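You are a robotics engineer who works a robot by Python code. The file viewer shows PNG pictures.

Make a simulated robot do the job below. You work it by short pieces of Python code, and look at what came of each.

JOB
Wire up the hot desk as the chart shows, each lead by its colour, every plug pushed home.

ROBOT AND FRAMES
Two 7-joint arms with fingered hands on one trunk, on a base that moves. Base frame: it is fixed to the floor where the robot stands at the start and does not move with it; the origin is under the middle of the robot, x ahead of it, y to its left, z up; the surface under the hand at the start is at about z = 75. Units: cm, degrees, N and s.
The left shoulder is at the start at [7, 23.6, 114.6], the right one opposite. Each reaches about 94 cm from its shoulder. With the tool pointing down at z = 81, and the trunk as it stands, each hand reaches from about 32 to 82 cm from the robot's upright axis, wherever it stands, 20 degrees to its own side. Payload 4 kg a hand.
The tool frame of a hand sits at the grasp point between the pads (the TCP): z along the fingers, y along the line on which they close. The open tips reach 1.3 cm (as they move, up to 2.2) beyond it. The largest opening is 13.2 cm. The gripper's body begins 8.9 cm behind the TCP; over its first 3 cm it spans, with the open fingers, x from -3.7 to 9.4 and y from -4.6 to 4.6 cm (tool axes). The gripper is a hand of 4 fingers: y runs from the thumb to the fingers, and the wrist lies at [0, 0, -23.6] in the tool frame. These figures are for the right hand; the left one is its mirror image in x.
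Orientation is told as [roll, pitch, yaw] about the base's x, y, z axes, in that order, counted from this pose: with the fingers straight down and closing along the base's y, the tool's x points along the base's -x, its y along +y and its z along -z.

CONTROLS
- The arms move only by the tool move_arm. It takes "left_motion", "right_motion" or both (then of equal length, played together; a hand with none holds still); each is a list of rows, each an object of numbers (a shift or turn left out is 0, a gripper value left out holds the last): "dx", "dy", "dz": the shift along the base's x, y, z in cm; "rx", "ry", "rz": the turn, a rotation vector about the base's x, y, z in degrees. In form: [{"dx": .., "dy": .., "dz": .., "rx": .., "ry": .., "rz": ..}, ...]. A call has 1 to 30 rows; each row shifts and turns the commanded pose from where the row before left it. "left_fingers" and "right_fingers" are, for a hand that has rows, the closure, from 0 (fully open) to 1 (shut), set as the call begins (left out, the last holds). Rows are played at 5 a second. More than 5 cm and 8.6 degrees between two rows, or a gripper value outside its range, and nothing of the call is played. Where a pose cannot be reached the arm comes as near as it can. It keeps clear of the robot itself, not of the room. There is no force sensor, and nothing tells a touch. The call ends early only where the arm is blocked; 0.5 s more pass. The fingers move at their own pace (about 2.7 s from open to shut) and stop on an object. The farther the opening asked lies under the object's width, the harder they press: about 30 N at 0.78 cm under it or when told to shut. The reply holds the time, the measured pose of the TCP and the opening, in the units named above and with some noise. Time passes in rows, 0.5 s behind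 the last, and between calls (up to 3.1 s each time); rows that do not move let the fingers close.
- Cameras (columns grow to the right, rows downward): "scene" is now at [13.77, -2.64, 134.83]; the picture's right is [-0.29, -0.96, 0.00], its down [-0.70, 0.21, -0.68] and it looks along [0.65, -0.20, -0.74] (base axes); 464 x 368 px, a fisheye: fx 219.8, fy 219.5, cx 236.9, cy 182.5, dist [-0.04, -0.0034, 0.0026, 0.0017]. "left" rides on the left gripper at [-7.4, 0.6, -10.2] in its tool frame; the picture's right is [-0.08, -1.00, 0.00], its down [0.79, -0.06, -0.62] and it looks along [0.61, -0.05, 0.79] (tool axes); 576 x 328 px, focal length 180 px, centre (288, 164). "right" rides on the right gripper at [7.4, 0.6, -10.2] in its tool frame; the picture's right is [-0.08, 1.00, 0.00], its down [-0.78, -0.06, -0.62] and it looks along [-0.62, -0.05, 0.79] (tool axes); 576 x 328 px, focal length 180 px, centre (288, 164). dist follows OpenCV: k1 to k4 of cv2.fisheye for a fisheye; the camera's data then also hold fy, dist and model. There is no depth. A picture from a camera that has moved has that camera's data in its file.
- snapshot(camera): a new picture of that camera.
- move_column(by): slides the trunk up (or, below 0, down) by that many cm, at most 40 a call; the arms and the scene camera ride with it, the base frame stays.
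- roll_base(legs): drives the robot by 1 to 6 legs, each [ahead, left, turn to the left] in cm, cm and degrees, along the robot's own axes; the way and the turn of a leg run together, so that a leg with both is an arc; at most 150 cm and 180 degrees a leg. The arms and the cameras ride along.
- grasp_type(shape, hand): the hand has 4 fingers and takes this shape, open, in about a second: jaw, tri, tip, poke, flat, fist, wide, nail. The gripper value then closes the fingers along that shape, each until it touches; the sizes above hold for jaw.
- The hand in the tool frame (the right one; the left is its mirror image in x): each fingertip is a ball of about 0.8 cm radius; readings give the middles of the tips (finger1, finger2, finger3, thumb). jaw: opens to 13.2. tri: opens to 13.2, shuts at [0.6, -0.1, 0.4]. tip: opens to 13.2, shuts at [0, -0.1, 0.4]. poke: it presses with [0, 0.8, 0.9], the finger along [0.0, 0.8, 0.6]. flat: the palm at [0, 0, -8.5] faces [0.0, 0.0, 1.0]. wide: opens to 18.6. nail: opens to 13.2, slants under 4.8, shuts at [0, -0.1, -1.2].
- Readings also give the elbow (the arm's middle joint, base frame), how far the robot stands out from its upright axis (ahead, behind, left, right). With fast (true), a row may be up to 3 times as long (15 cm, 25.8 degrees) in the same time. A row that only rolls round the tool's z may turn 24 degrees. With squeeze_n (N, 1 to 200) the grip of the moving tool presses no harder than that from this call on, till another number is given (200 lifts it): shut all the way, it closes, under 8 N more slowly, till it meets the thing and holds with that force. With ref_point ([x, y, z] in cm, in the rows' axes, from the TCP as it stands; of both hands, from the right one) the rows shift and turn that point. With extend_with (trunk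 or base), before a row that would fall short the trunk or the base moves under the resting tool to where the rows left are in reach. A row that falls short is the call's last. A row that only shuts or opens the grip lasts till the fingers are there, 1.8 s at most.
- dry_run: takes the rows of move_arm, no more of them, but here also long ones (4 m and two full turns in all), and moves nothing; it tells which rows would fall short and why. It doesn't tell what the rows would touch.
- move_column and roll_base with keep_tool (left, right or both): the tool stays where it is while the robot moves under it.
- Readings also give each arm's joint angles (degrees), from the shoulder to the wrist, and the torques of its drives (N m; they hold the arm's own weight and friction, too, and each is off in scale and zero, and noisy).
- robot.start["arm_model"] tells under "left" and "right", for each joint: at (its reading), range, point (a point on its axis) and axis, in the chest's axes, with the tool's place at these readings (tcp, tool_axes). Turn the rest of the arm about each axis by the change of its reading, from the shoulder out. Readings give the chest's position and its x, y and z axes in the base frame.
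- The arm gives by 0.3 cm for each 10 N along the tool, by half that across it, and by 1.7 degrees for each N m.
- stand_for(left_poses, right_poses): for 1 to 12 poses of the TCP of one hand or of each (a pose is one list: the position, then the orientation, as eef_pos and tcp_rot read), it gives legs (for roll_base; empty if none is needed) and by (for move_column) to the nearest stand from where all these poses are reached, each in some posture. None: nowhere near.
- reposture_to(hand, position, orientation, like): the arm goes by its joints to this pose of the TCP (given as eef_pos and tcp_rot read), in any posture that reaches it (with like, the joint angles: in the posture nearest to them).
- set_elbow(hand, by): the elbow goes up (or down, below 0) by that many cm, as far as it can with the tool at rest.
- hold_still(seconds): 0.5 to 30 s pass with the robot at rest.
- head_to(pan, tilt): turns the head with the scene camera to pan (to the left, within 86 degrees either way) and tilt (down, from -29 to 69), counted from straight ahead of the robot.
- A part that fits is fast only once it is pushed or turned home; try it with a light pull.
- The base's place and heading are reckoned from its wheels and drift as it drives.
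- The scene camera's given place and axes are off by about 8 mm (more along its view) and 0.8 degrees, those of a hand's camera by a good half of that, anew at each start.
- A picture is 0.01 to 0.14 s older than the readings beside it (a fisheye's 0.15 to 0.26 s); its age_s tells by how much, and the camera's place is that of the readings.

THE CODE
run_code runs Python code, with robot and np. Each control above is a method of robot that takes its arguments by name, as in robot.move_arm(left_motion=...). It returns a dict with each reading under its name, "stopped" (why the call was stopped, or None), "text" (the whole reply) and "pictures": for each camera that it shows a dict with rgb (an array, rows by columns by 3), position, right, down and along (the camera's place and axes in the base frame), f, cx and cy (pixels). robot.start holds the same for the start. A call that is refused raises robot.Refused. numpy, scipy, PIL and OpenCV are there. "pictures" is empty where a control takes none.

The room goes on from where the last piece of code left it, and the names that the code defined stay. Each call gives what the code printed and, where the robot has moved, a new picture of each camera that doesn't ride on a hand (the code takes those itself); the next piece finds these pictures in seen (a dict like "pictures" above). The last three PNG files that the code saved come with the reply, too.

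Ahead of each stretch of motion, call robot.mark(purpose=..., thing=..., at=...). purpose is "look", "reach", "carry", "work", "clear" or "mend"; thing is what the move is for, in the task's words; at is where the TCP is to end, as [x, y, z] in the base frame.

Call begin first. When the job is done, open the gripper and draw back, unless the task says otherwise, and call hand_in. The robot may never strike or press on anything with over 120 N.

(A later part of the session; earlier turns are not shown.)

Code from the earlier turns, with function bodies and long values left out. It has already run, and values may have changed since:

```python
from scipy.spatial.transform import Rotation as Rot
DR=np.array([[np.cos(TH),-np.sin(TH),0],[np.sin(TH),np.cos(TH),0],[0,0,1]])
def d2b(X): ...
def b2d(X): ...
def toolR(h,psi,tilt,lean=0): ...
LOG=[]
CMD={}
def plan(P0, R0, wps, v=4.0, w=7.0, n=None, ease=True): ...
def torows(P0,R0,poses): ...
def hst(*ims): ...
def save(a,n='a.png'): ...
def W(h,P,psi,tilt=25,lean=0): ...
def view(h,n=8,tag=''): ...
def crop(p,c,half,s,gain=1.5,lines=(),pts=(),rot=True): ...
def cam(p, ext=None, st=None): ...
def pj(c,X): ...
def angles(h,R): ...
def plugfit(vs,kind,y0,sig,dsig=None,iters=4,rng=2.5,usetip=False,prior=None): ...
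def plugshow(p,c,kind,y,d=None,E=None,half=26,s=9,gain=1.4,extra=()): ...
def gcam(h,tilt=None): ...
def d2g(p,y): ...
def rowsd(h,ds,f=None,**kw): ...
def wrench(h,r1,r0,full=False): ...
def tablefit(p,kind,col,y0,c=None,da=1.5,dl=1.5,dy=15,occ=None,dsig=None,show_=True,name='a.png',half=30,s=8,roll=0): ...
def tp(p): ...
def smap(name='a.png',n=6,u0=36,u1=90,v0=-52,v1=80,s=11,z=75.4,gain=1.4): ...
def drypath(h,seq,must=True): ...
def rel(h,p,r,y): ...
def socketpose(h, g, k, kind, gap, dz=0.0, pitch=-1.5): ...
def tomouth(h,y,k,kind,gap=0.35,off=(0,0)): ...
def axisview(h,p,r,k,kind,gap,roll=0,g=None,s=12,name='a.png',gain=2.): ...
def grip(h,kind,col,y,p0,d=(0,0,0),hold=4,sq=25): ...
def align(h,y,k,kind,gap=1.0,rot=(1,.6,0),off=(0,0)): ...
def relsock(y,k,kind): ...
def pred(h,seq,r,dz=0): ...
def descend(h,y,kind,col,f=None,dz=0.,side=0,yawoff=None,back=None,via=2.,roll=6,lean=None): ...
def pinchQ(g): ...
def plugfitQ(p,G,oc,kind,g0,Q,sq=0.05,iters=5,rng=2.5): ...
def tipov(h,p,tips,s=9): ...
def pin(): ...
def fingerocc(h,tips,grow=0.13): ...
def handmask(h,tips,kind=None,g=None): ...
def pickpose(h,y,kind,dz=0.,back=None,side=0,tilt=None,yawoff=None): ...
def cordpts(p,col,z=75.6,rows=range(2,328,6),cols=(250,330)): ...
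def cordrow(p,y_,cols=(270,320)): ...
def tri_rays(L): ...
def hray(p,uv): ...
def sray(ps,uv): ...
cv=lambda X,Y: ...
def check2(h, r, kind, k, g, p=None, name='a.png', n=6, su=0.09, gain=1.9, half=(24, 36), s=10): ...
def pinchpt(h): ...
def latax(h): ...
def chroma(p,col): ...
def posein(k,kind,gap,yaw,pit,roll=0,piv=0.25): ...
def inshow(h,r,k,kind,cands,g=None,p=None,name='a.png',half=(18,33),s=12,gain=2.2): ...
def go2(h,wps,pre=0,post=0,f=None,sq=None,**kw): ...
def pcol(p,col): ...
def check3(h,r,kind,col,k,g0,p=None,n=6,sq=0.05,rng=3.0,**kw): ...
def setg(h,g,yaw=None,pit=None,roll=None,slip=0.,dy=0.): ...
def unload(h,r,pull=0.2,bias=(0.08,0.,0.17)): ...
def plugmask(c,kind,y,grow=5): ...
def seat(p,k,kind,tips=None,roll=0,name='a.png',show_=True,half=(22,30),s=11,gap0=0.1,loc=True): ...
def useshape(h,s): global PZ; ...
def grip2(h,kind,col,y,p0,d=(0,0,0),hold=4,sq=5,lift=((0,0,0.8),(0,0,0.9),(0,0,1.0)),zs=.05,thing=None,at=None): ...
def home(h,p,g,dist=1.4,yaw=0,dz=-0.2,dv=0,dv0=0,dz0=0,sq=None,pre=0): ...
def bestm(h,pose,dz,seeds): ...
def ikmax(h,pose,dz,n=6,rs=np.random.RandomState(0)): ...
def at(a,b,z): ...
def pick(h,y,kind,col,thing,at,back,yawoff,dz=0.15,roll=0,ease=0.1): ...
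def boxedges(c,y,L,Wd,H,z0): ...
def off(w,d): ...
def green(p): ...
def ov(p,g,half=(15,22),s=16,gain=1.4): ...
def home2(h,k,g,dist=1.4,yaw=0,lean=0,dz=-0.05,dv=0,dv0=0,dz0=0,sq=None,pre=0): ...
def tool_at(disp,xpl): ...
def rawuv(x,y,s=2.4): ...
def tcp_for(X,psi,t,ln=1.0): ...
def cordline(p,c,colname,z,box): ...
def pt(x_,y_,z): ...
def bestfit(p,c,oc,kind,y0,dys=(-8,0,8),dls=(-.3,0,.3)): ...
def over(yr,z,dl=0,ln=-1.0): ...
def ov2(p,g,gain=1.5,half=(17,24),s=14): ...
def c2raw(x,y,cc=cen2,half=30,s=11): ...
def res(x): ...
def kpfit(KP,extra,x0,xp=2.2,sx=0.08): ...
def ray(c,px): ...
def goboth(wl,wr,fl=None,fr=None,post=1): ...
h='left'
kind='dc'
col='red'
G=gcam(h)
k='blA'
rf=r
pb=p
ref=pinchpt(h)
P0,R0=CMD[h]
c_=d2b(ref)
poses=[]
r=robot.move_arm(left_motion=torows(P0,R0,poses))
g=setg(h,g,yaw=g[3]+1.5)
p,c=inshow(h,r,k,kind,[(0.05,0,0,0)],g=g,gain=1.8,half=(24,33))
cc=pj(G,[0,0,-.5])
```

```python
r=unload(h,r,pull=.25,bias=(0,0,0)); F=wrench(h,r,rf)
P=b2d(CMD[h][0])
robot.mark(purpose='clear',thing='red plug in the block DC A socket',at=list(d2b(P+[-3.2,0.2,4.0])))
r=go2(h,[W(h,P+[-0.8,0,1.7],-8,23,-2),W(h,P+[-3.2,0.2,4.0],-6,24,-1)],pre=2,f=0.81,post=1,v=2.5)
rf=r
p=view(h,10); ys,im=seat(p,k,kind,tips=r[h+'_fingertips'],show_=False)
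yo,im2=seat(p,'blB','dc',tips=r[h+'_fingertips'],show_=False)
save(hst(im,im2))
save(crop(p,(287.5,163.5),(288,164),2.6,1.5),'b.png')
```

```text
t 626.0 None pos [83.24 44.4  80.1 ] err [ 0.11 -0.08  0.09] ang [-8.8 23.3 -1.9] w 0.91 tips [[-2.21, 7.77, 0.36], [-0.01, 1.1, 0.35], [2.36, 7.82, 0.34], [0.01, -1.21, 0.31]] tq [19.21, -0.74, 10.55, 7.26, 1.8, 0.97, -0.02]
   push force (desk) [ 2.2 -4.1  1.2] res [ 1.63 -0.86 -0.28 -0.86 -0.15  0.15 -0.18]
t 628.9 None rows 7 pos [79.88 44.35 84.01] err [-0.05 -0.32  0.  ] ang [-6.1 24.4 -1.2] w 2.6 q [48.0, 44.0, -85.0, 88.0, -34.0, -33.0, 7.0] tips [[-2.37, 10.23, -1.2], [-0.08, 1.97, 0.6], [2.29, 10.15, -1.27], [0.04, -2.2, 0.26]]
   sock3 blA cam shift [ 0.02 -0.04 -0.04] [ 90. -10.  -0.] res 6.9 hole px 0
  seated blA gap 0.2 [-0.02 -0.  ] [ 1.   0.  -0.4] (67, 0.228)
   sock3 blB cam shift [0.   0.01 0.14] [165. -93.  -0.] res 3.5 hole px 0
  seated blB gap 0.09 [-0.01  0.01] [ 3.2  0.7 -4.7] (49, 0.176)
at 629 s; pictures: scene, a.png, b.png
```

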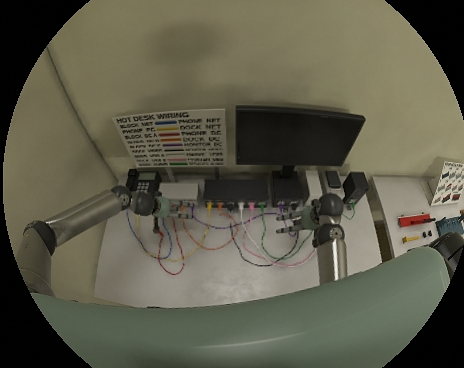

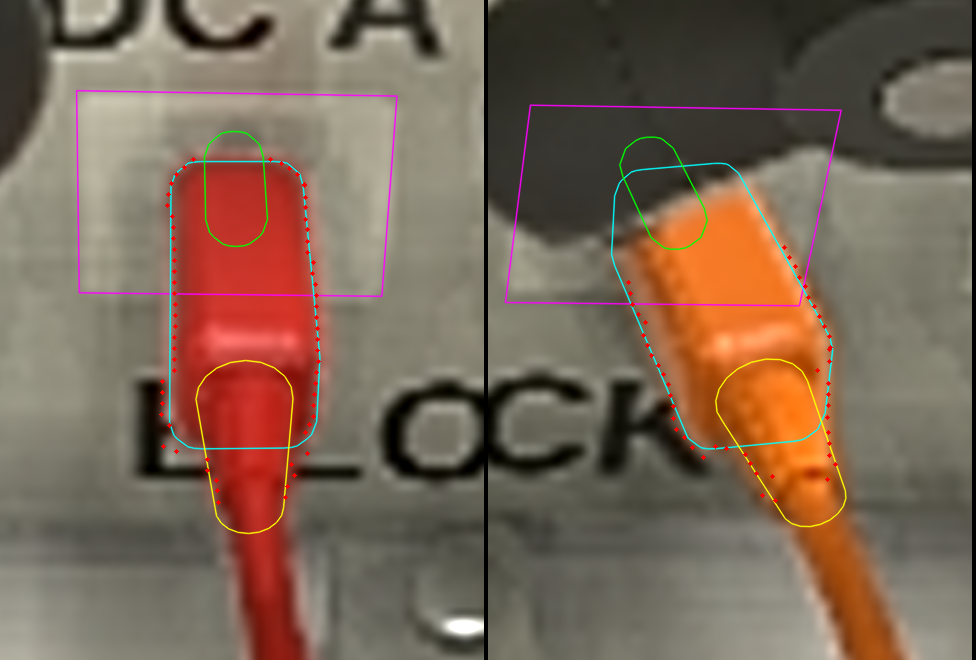

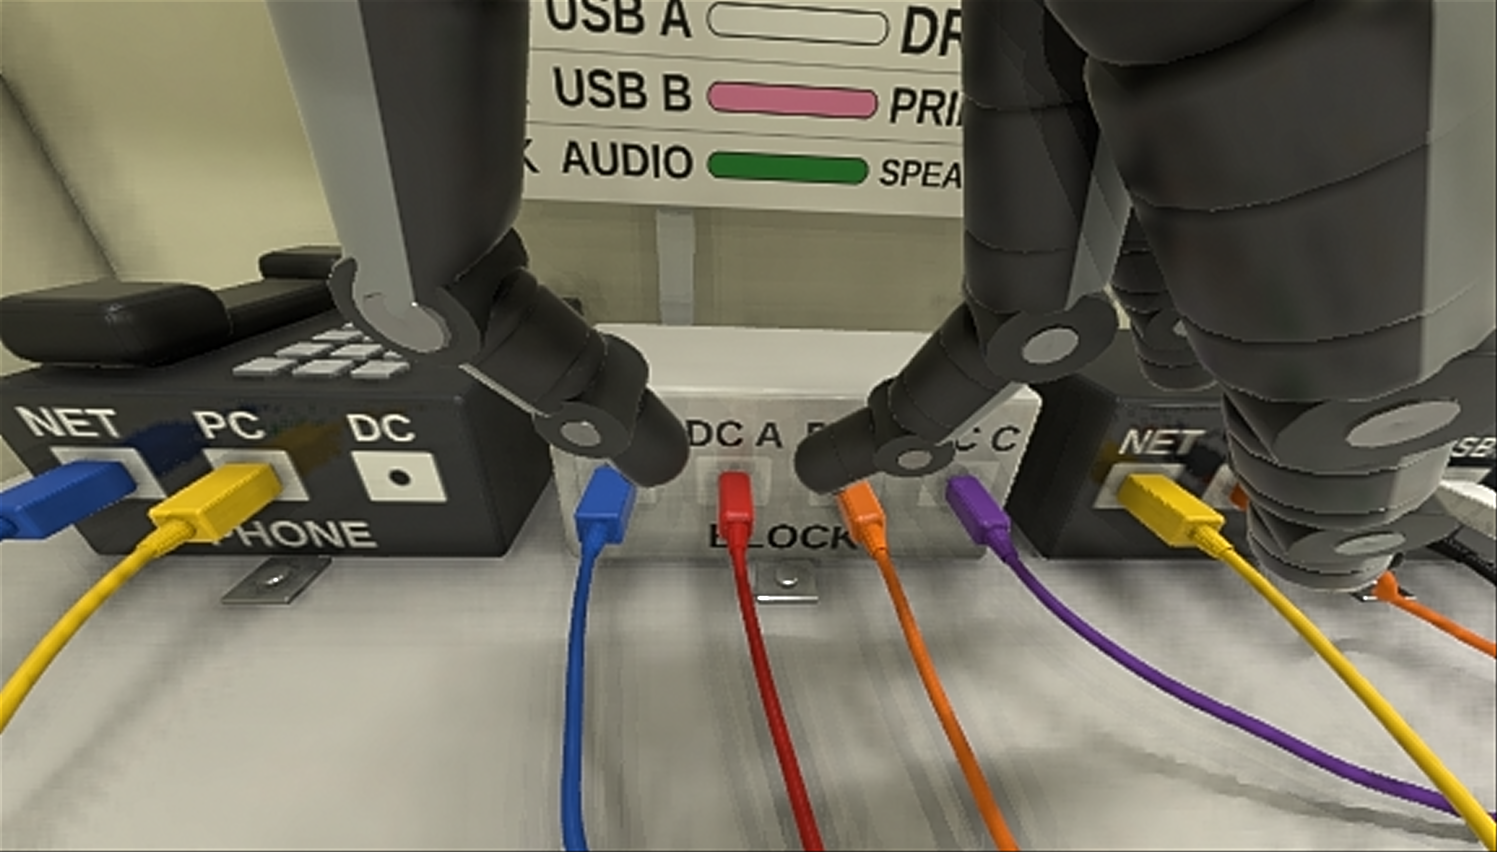

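```python
ims=[]
for kk,kd in [('blNET','net'),('blA','dc'),('blB','dc'),('blC','dc'),('dkNET','net'),('phPC','net')]:
    ys,im=seat(p,kk,kd,tips=r[h+'_fingertips'],show_=False,loc=False,s=8); ims.append(im)
save(hst(*ims[:4]))
smap('b.png',u0=44,u1=90,v0=20,v1=76,s=22)
```

```text
seated blNET gap 0.11 [0.01 0.01] [-0.7 -0.   2.5] (66, 0.15)
  seated blA gap 0.14 [ 0. -0.] [ 0.7  0.  -0. ] (67, 0.203)
  seated blB gap 0.24 [-0.01  0.  ] [ 1.8  0.5 -4.8] (49, 0.148)
  seated blC gap 0.2 [ 0.01 -0.01] [ 0.3 -1.3 -7.6] (81, 0.202)
  seated dkNET gap -0.0 [ 0.01 -0.01] [-0.5 -0.4 -8.5] (97, 0.124)
  seated phPC gap 0.19 [0.   0.01] [ 2.3 -0.1  6. ] (117, 0.146)
at 629 s; pictures: a.png, b.png
```

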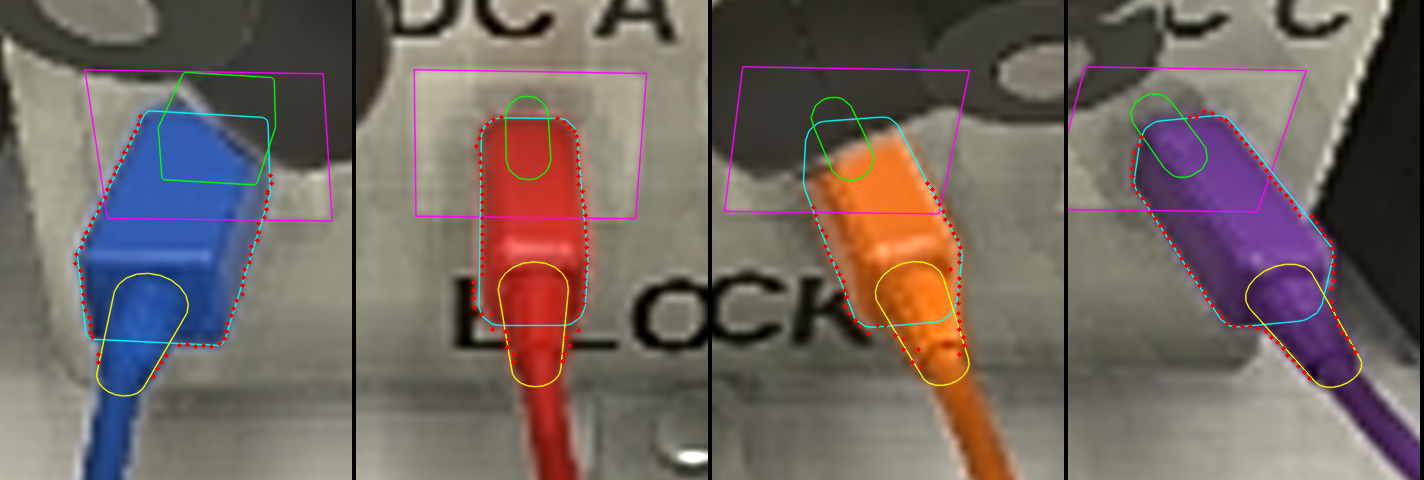

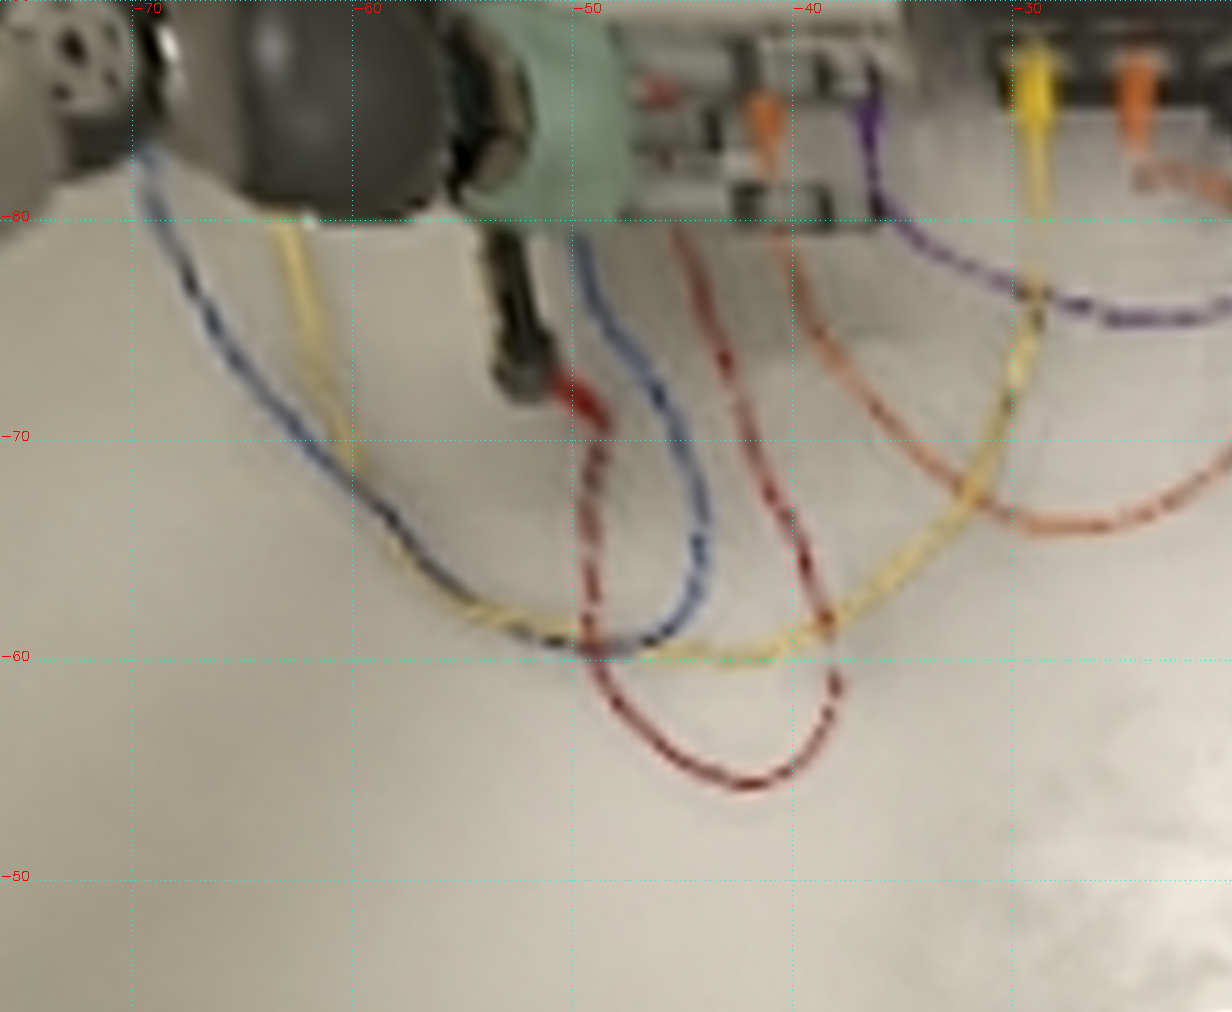

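```python
k='phDC'; TILT=25; G=gcam(h)
robot.mark(purpose='reach',thing='red lead, left plug',at=list(d2b([71.3,49.2,76.5])))
wps=[W(h,[75,45.5,84],16,25,0),W(h,[70.3,48.0,82],46,25,0)]; seq=plan(*CMD[h],wps); drypath(h,seq); pred(h,seq[-1:],r)
r=go2(h,wps,f=0.81,post=1); rf=r
p=view(h,10)
save(crop(p,(287.5,163.5),(288,164),2.6,1.5))
smap('b.png',u0=44,u1=90,v0=20,v1=76,s=22)
```

```text
every row is in reach
   [70. 48. 82.] [ 31.  42. -69.  95. -50. -65.  59.] err 0.0 margin 34.0 elbow [ 43.  62. 119.]
t 631.1 None rows 10 pos [70.15 47.93 82.18] err [-0.15 -0.07  0.18] ang [46.1 25.1 -0.3] w 2.6 q [32.0, 42.0, -70.0, 96.0, -51.0, -65.0, 61.0] tips [[-2.37, 10.23, -1.2], [-0.08, 1.97, 0.6], [2.29, 10.15, -1.27], [0.04, -2.2, 0.26]]
at 631 s; pictures: scene, a.png, b.png
```

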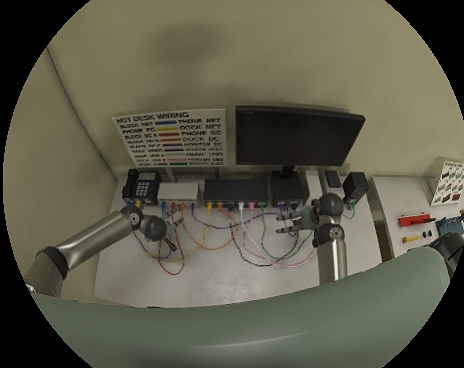

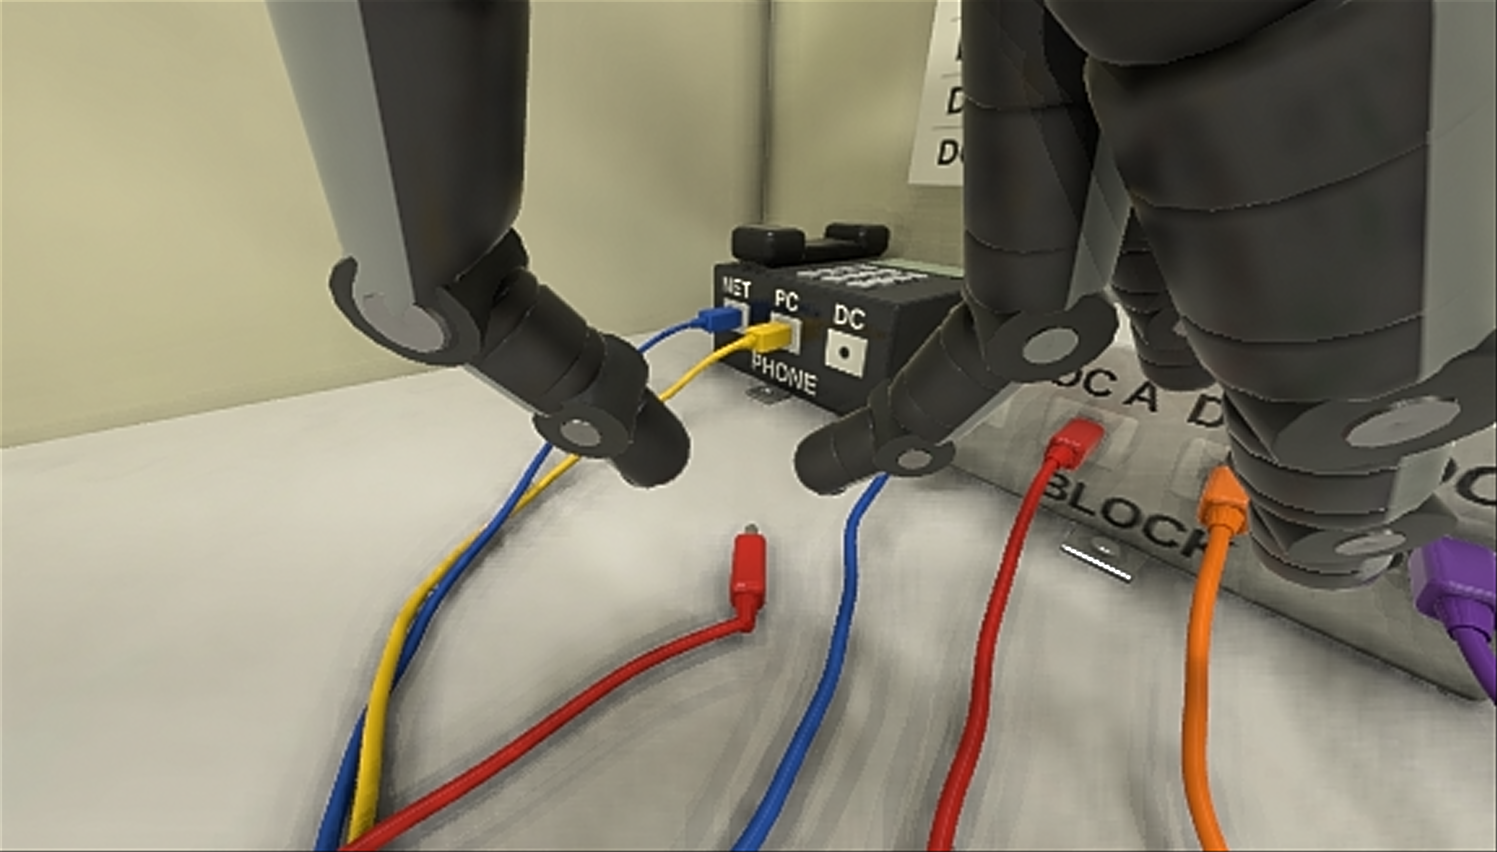

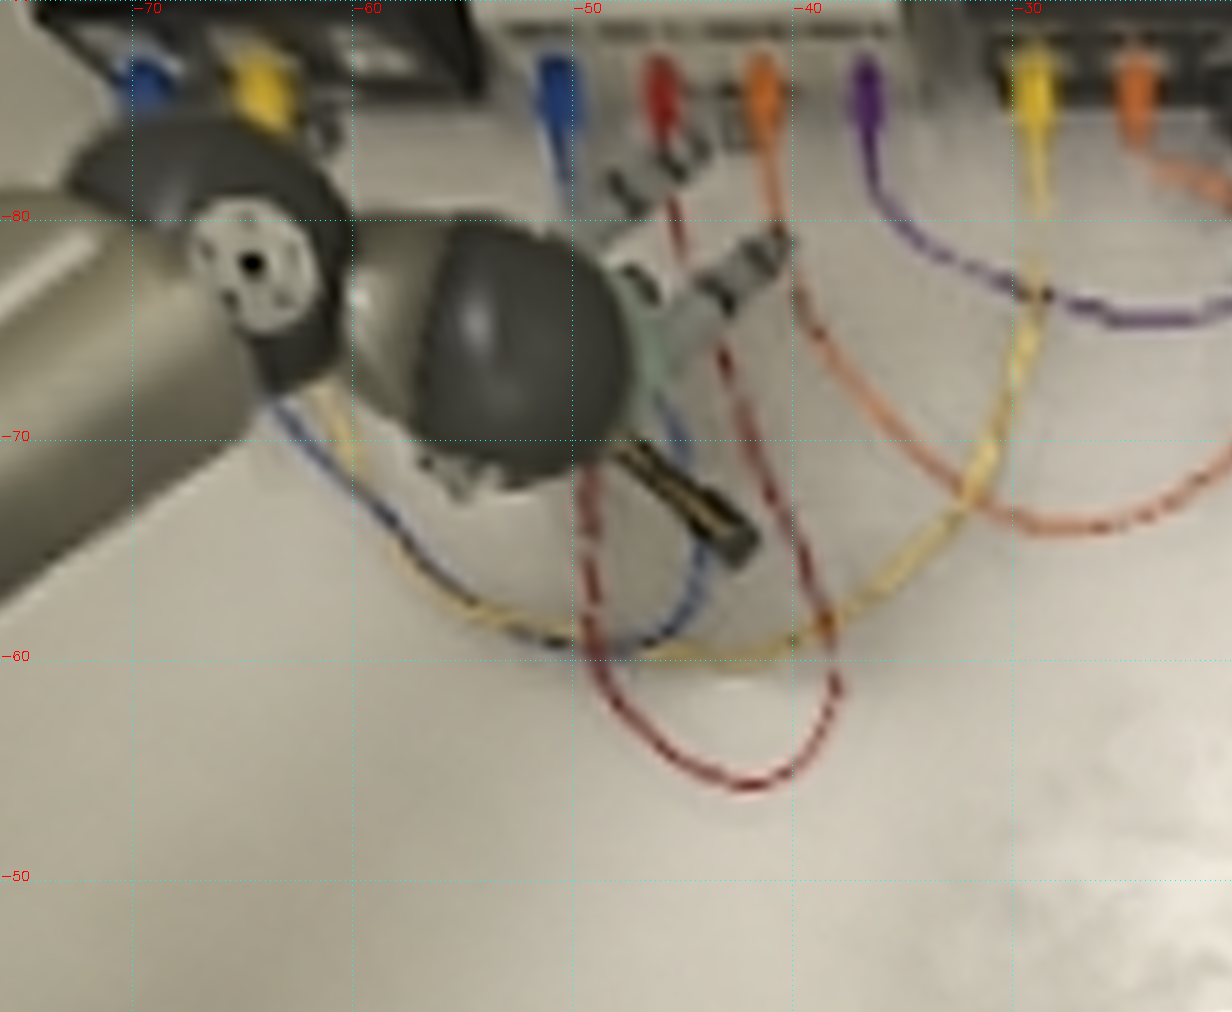

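```python
y=tablefit(p,kind,col,[72.8,50.3,0,47,0,0],occ=fingerocc(h,r[h+'_fingertips']),da=2.0,dl=1.5,roll=10)
P,psi,t=pickpose(h,y,kind,dz=0.1,back=2.15,yawoff=-4); Rp=toolR(h,psi,t,1.5)
T=np.array(r[h+'_fingertips'])@Rp.T+P; print(P,psi,T.round(2))
c=cam(p); ls=[]; tt=np.linspace(0,6.283,20)
for X in T: ls.append((pj(c,X+0.85*np.c_[np.cos(tt),np.sin(tt),0*tt]),(0,255,255)))
J=np.array([[0,3.9,-.1],[0,6.3,-2.5]])@Rp.T+P; ls.append((pj(c,np.vstack([T[1]-[0,0,.8],J])),(255,255,0))); print(J.round(2))
save(crop(p,(287.5-80,163.5-60),(150,95),5,1.5,ls),'b.png')
```

```text
on table [73.2  50.85 75.56 47.53  0.   -0.76] (77, 0.109) 
[71.68000935 49.05755317 76.1       ] 43.52694032706027 [[76.8  39.81 75.92]
 [73.16 47.77 75.47]
 [79.82 42.72 77.95]
 [70.27 50.76 75.94]]
[[74.34 46.2  76.09]
 [75.29 43.72 78.2 ]]
at 631 s; pictures: a.png, b.png
```

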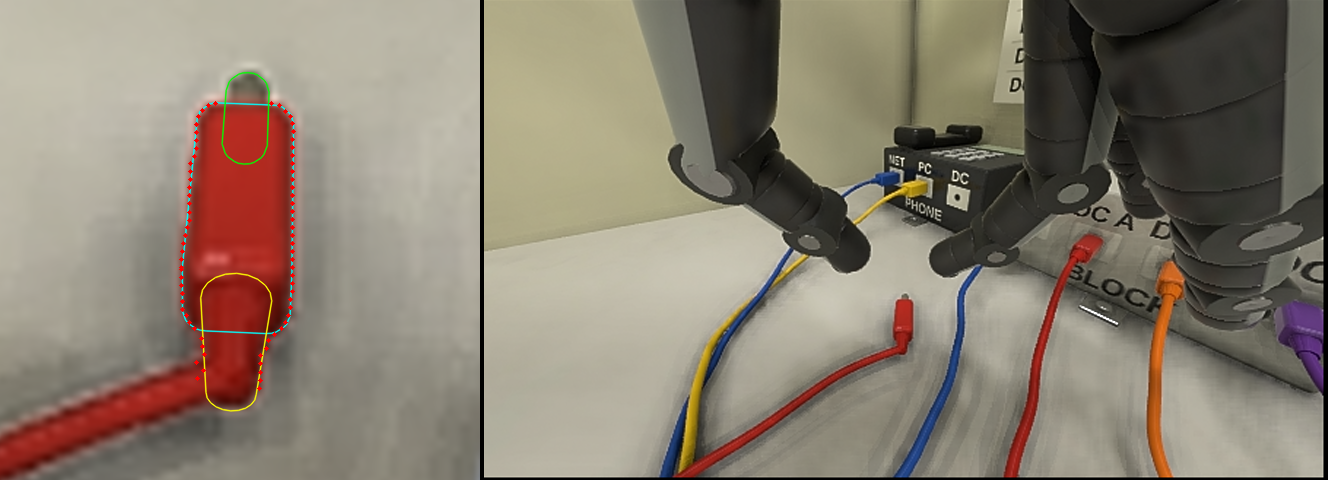

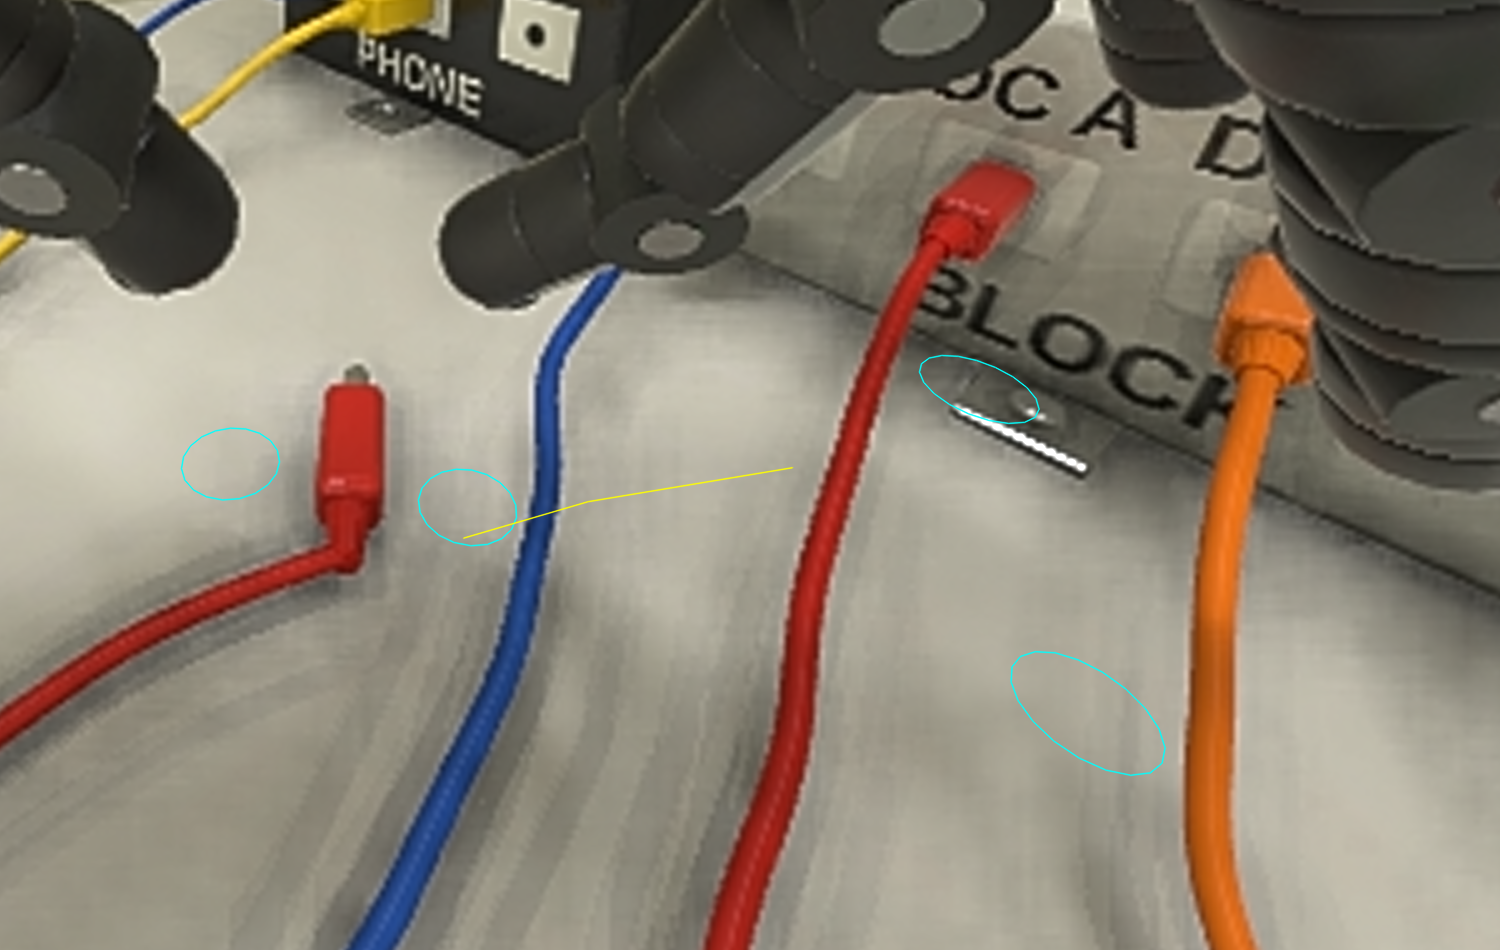

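```python
r,p,y2=descend(h,y,kind,col,f=0.832,back=2.2,yawoff=-4,via=2.2,roll=0,dz=0.12,lean=1.5); F=wrench(h,r,rf)
y3=tablefit(p,kind,col,np.r_[y2[:4],0,0],occ=fingerocc(h,r[h+'_fingertips']),da=0,show_=False); rel(h,p,r,y3)
save(crop(p,(287.5-70,163.5-10),(190,95),4,1.7),'b.png')
```

```text
t 632.8 None rows 6 pos [71.83 48.75 76.49] err [ 0.18 -0.27  0.37] ang [43.7 25.4  1.4] w 2.22 q [35.0, 38.0, -80.0, 84.0, -35.0, -59.0, 49.0] tips [[-2.34, 10.09, -1.11], [-0.02, 1.73, 0.42], [2.35, 10.12, -1.09], [0.02, -2.14, 0.39]]
   tool [71.63 48.81 76.53] [43.8 25.4  1.4] cmd [71.65 49.02 76.12]
   plug [73.13 50.87 75.5  47.92  0.   -0.76] (79, 0.113)
   tips rel. plug [[-5.85, -10.14, 0.78], [-2.5, -1.99, 0.6], [-1.63, -10.53, 2.77], [-2.2, 1.86, 0.73]]
   push force (desk) [  2.5   0.1 -10.5] res [ 1.44  0.4  -0.72 -0.1  -0.12  0.12 -0.13]
   on table [73.05 50.78 75.56 47.9   0.    0.  ] (81, 0.101) 
   tips rel. plug [[-5.73, -10.14, 0.72], [-2.38, -2.0, 0.54], [-1.5, -10.53, 2.71], [-2.08, 1.86, 0.67]]
at 633 s; pictures: scene, a.png, b.png
```

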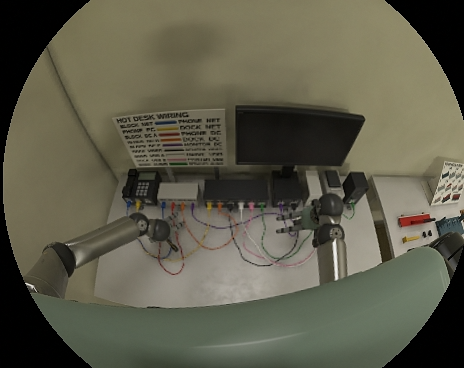

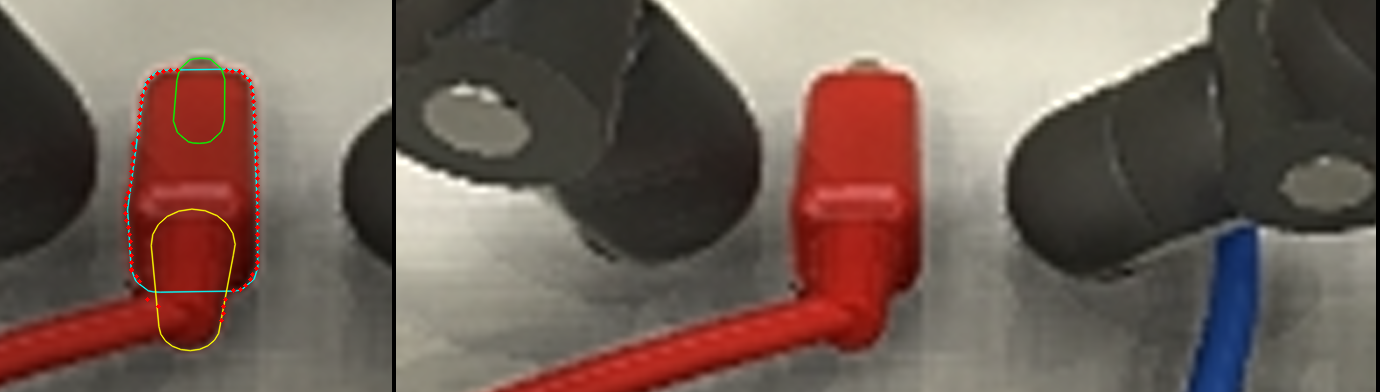

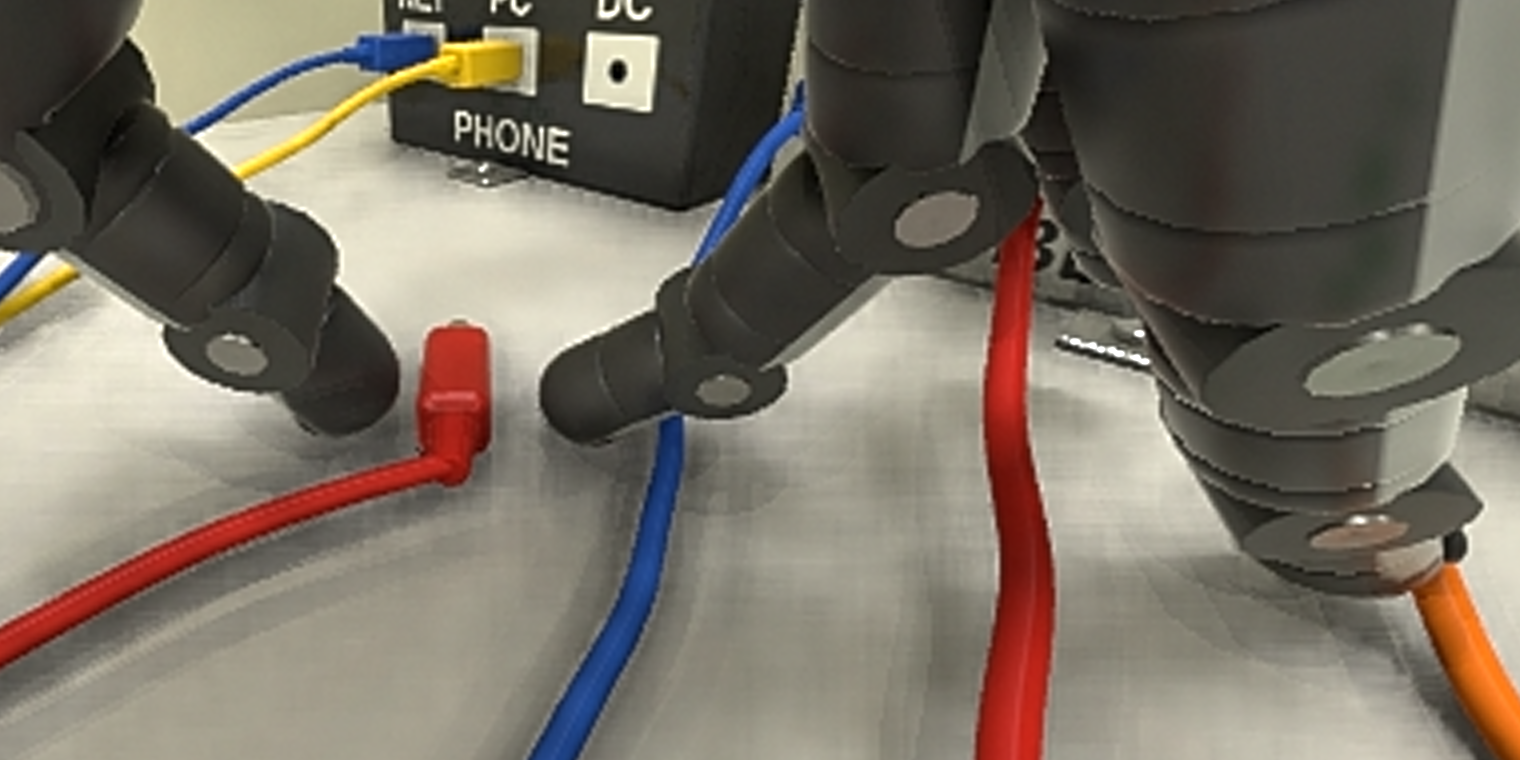

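```python
P=b2d(CMD[h][0]); a=angles(h,DR.T@CMD[h][1]); fw=np.array([np.cos(np.radians(47.9)),np.sin(np.radians(47.9)),0])
P0,R0=CMD[h]; poses=[W(h,P+0.15*fw+[0,0,0.12],a[0],25,2.0),W(h,P+0.22*fw+[0,0,0.0],a[0],25,2.5)]; poses+=[poses[-1]]*4
r=robot.move_arm(left_motion=torows(P0,R0,poses),left_fingers=1.0,squeeze_n=6); CMD[h]=poses[-1]; LOG.append(r)
print(b2d(r[h+'_eef_pos']).round(2),r[h+'_grip_width'],r[h+'_fingertips']); F=wrench(h,r,rf)
p=view(h,6); tp(p); p1=p
y3=tablefit(p,kind,col,np.r_[73.0,50.85,0,47.5,0,0],occ=fingerocc(h,r[h+'_fingertips']),da=0.6,dl=0.7,dy=6,show_=False,roll=0); rel(h,p,r,y3)
save(hst(plugshow(p,cam(p),kind,y3,None,None,half=28,s=10,gain=1.5),crop(p,pj(gcam(h),[0,0,-.5]),(50,28),10,1.7)))
```

```text
[71.9  48.77 76.64] 0.72 [[-2.31, 9.28, -0.38], [-0.04, 1.07, 0.54], [2.21, 8.8, -0.06], [-0.04, -1.42, 0.45]]
   push force (desk) [ 2.2  1.4 -9.9] res [ 1.76  0.75 -1.41 -0.   -0.1   0.14 -0.2 ]
   tool [71.9  48.92 76.6 ] [43.6 25.2  1.9] cmd [71.79 49.18 76.12]
   on table [73.58 50.82 75.56 46.74  0.    0.  ] (34, 0.085) 
   tips rel. plug [[-5.28, -9.2, 0.08], [-2.4, -1.14, 0.5], [-1.04, -9.0, 1.73], [-2.3, 1.35, 0.66]]
at 635 s; pictures: scene, a.png
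```

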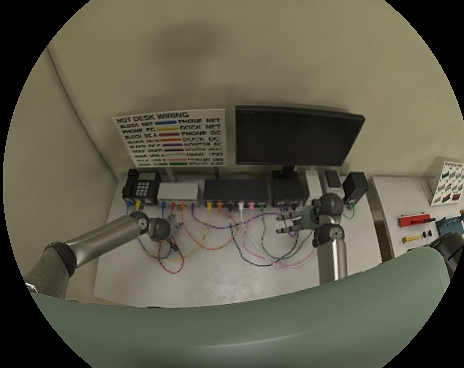

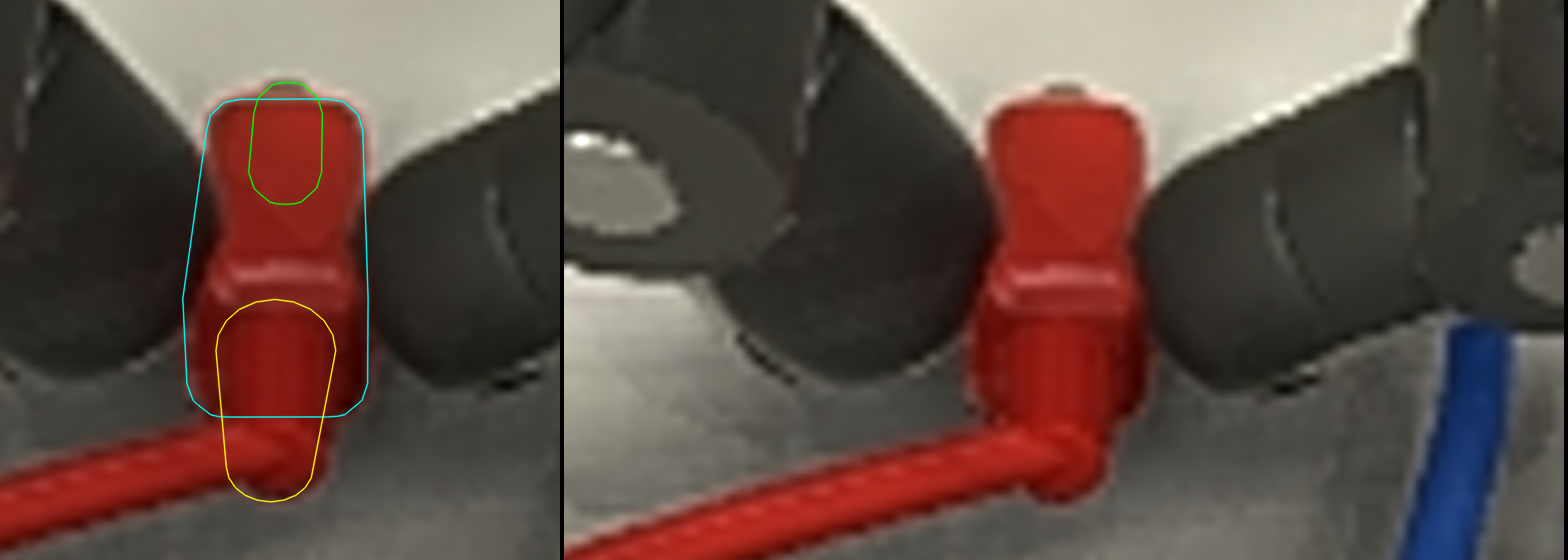

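```python
robot.mark(purpose='mend',thing='red lead, left plug: set the pinch farther forward',at=list(d2b([72.2,49.3,76.5])))
P0,R0=CMD[h]; Pa=b2d(P0); Pb=np.array([72.17,49.39,76.1])
poses=[W(h,Pa+[0,0,0.25],a[0],25,2.3),W(h,Pa+[0.03,-0.05,0.5],a[0],25,2.3),W(h,Pa+[0.05,-0.05,0.6],a[0],25,2.3),W(h,Pb+[0,0,0.65],a[0],25,2.3),W(h,Pb+[0,0,0.3],a[0],25,2.3),W(h,Pb,a[0],25,2.3),W(h,Pb,a[0],25,2.3)]
r=robot.move_arm(left_motion=torows(P0,R0,poses),left_fingers=0.835); CMD[h]=poses[-1]; LOG.append(r)
print(b2d(r[h+'_eef_pos']).round(2),r[h+'_grip_width'],r[h+'_fingertips']); F=wrench(h,r,rf)
p=view(h,6); tp(p)
y3=tablefit(p,kind,col,np.r_[73.5,50.85,0,47.5,0,0],occ=fingerocc(h,r[h+'_fingertips']),da=0.7,dl=0.7,dy=8,show_=False,roll=0); rel(h,p,r,y3)
save(hst(plugshow(p,cam(p),kind,y3,None,None,half=28,s=10,gain=1.5),crop(p,pj(gcam(h),[0,0,-.5]),(50,28),10,1.7)))
```

```text
[72.28 48.98 76.53] 2.25 [[-2.23, 10.32, -1.25], [-0.01, 1.81, 0.51], [2.32, 10.28, -1.3], [-0.06, -2.09, 0.37]]
   push force (desk) [ 1.9  0.7 -9.3] res [ 1.6   0.11 -1.07 -0.17 -0.12  0.09 -0.13]
   tool [72.23 49.15 76.46] [43.7 25.1  2. ] cmd [72.17 49.39 76.1 ]
   on table [73.29 50.76 75.56 47.49  0.    0.  ] (85, 0.226) 
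   tips rel. plug [[-5.14, -10.44, 0.72], [-1.82, -2.11, 0.37], [-1.05, -10.74, 2.7], [-1.67, 1.78, 0.61]]
at 636 s; pictures: scene, a.png
```

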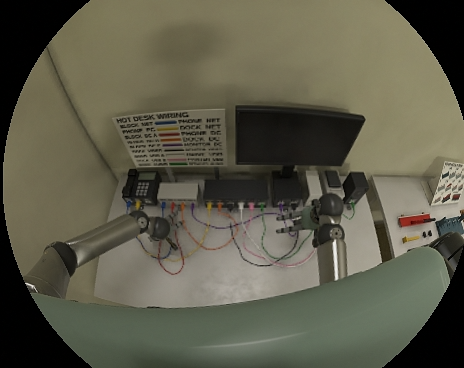

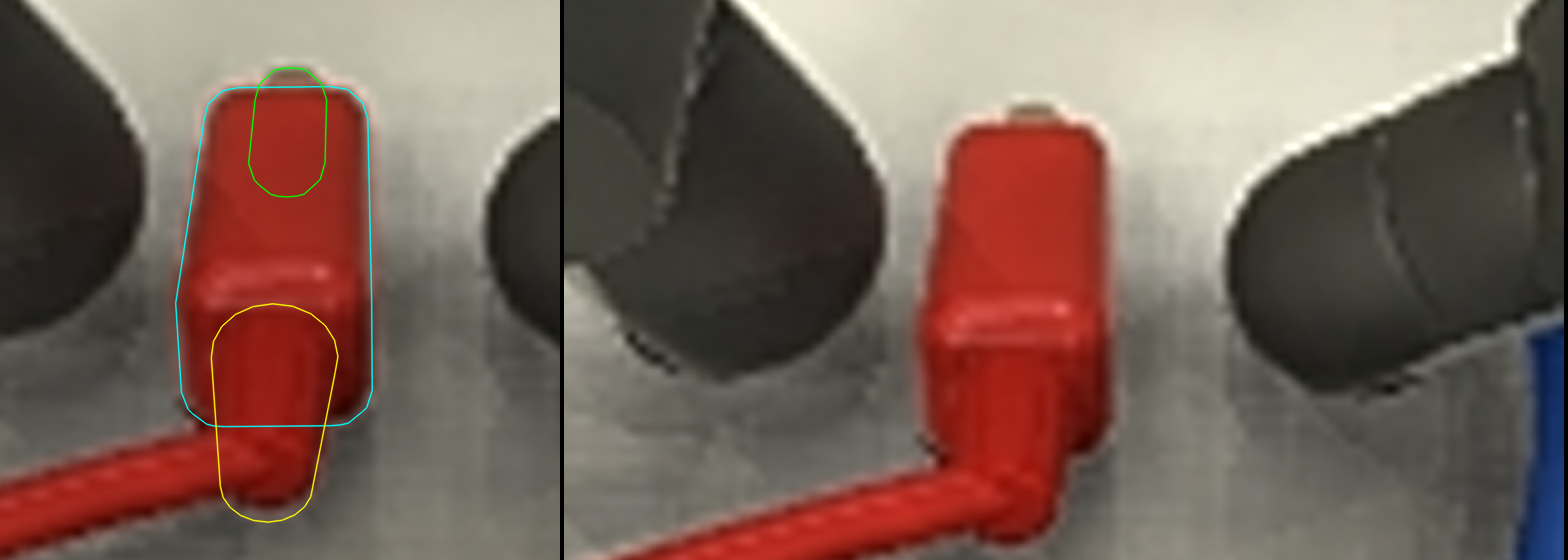

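```python
r=rowsd(h,[(-0.16*fw[0],-0.16*fw[1],0.28),(-0.03*fw[0],-0.03*fw[1],-0.26)])
r=rowsd(h,[(0,0,0)]*3,f=1.0,squeeze_n=6); F=wrench(h,r,rf)
p=view(h,6); tp(p); p1=p
y3=tablefit(p,kind,col,np.r_[73.3,50.76,0,47.5,0,0],occ=fingerocc(h,r[h+'_fingertips']),da=0.6,dl=0.7,dy=6,show_=False,roll=0); rel(h,p,r,y3)
save(hst(plugshow(p,cam(p),kind,y3,None,None,half=28,s=10,gain=1.5),crop(p,pj(gcam(h),[0,0,-.5]),(50,28),10,1.7)))
```

```text
t 637.2 None pos [72.26 48.89 76.49] err [ 0.22 -0.36  0.37] ang [43.8 25.4  1.9] w 2.12 tips [[-2.23, 10.32, -1.25], [-0.01, 1.81, 0.51], [2.4, 10.33, -1.21], [0.01, -2.04, 0.36]] tq [9.84, 2.84, 5.27, 5.53, -0.2, 0.57, 0.09]
t 638.5 None pos [72.11 49.02 76.5 ] err [ 0.07 -0.23  0.38] ang [43.6 25.1  2.4] w 0.82 tips [[-2.3, 9.55, -0.55], [-0.01, 1.08, 0.42], [2.34, 9.69, -0.65], [-0.08, -1.45, 0.44]] tq [11.69, 1.54, 5.83, 5.33, 0.63, 0.84, 0.15]
   push force (desk) [  4.3  -0.9 -13.5] res [ 1.28 -0.14 -0.86 -0.19 -0.1   0.06 -0.13]
   tool [72.14 48.83 76.52] [43.7 24.9  1.6] cmd [72.04 49.25 76.12]
   on table [73.51 50.36 75.56 45.95  0.    0.  ] (38, 0.221) 
   tips rel. plug [[-4.75, -9.52, 0.22], [-1.93, -1.16, 0.54], [-0.59, -9.88, 2.26], [-1.88, 1.37, 0.56]]
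at 639 s; pictures: scene, a.png
```

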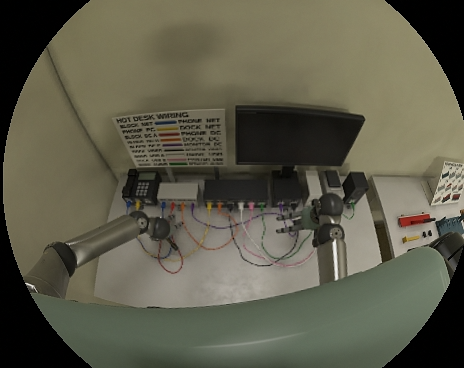

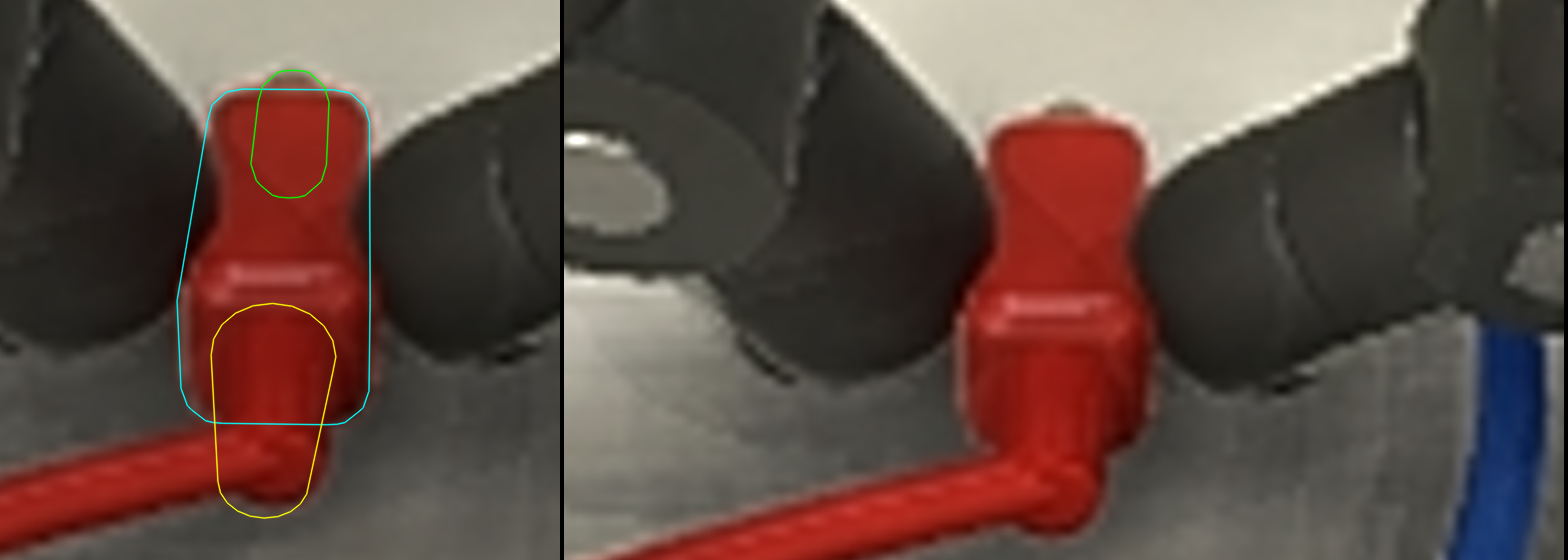

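```python
g=d2g(p,y3); print(g.round(2),pinchQ(g).round(2))
robot.mark(purpose='carry',thing='red lead, left plug to the phone DC socket',at=list(d2b([83.3,56.8,80.1])))
P=b2d(CMD[h][0])
r=go2(h,[W(h,P+[0,0,1.5],43.5,25,0.5),W(h,P+[0.2,0.7,4.6],41,25,-1)],n=4,post=0,f=1.0,sq=7)
p=view(h,8); oc=fingerocc(h,r[h+'_fingertips'])
g1,_,E,q=plugfit([(p,G,oc)],kind,g,[1,1,.1,10,4,8],None,iters=7); print(g1.round(2),q,pinchQ(g1).round(2))
cen=pj(G,[0,0,-.5])
save(hst(crop(p1,cen,(28,28),9,1.8),plugshow(p,G,kind,g1,None,E[0],half=28,s=9,gain=1.8),crop(p,cen,(28,28),9,1.8)))
save(crop(p,(287.5,163.5),(288,164),2.6,1.5),'b.png')
```

```text
[ 2.05  0.14 -0.95  2.26 -0.02 -1.57] [-1.86 -0.01  0.49]
t 640.6 None rows 4 pos [72.23 49.56 80.58] err [-0.01 -0.39 -0.14] ang [40.9 25.  -0.8] w 0.69 q [36.0, 44.0, -77.0, 92.0, -39.0, -58.0, 50.0] tips [[-2.24, 8.59, 0.01], [-0.01, 1.08, 0.42], [2.29, 7.83, 0.29], [0.04, -1.28, 0.35]]
[ 2.09  0.15 -1.    3.84  1.77  0.13] (36, 0.111) [-1.92  0.    0.49]
at 641 s; pictures: scene, a.png, b.png
```

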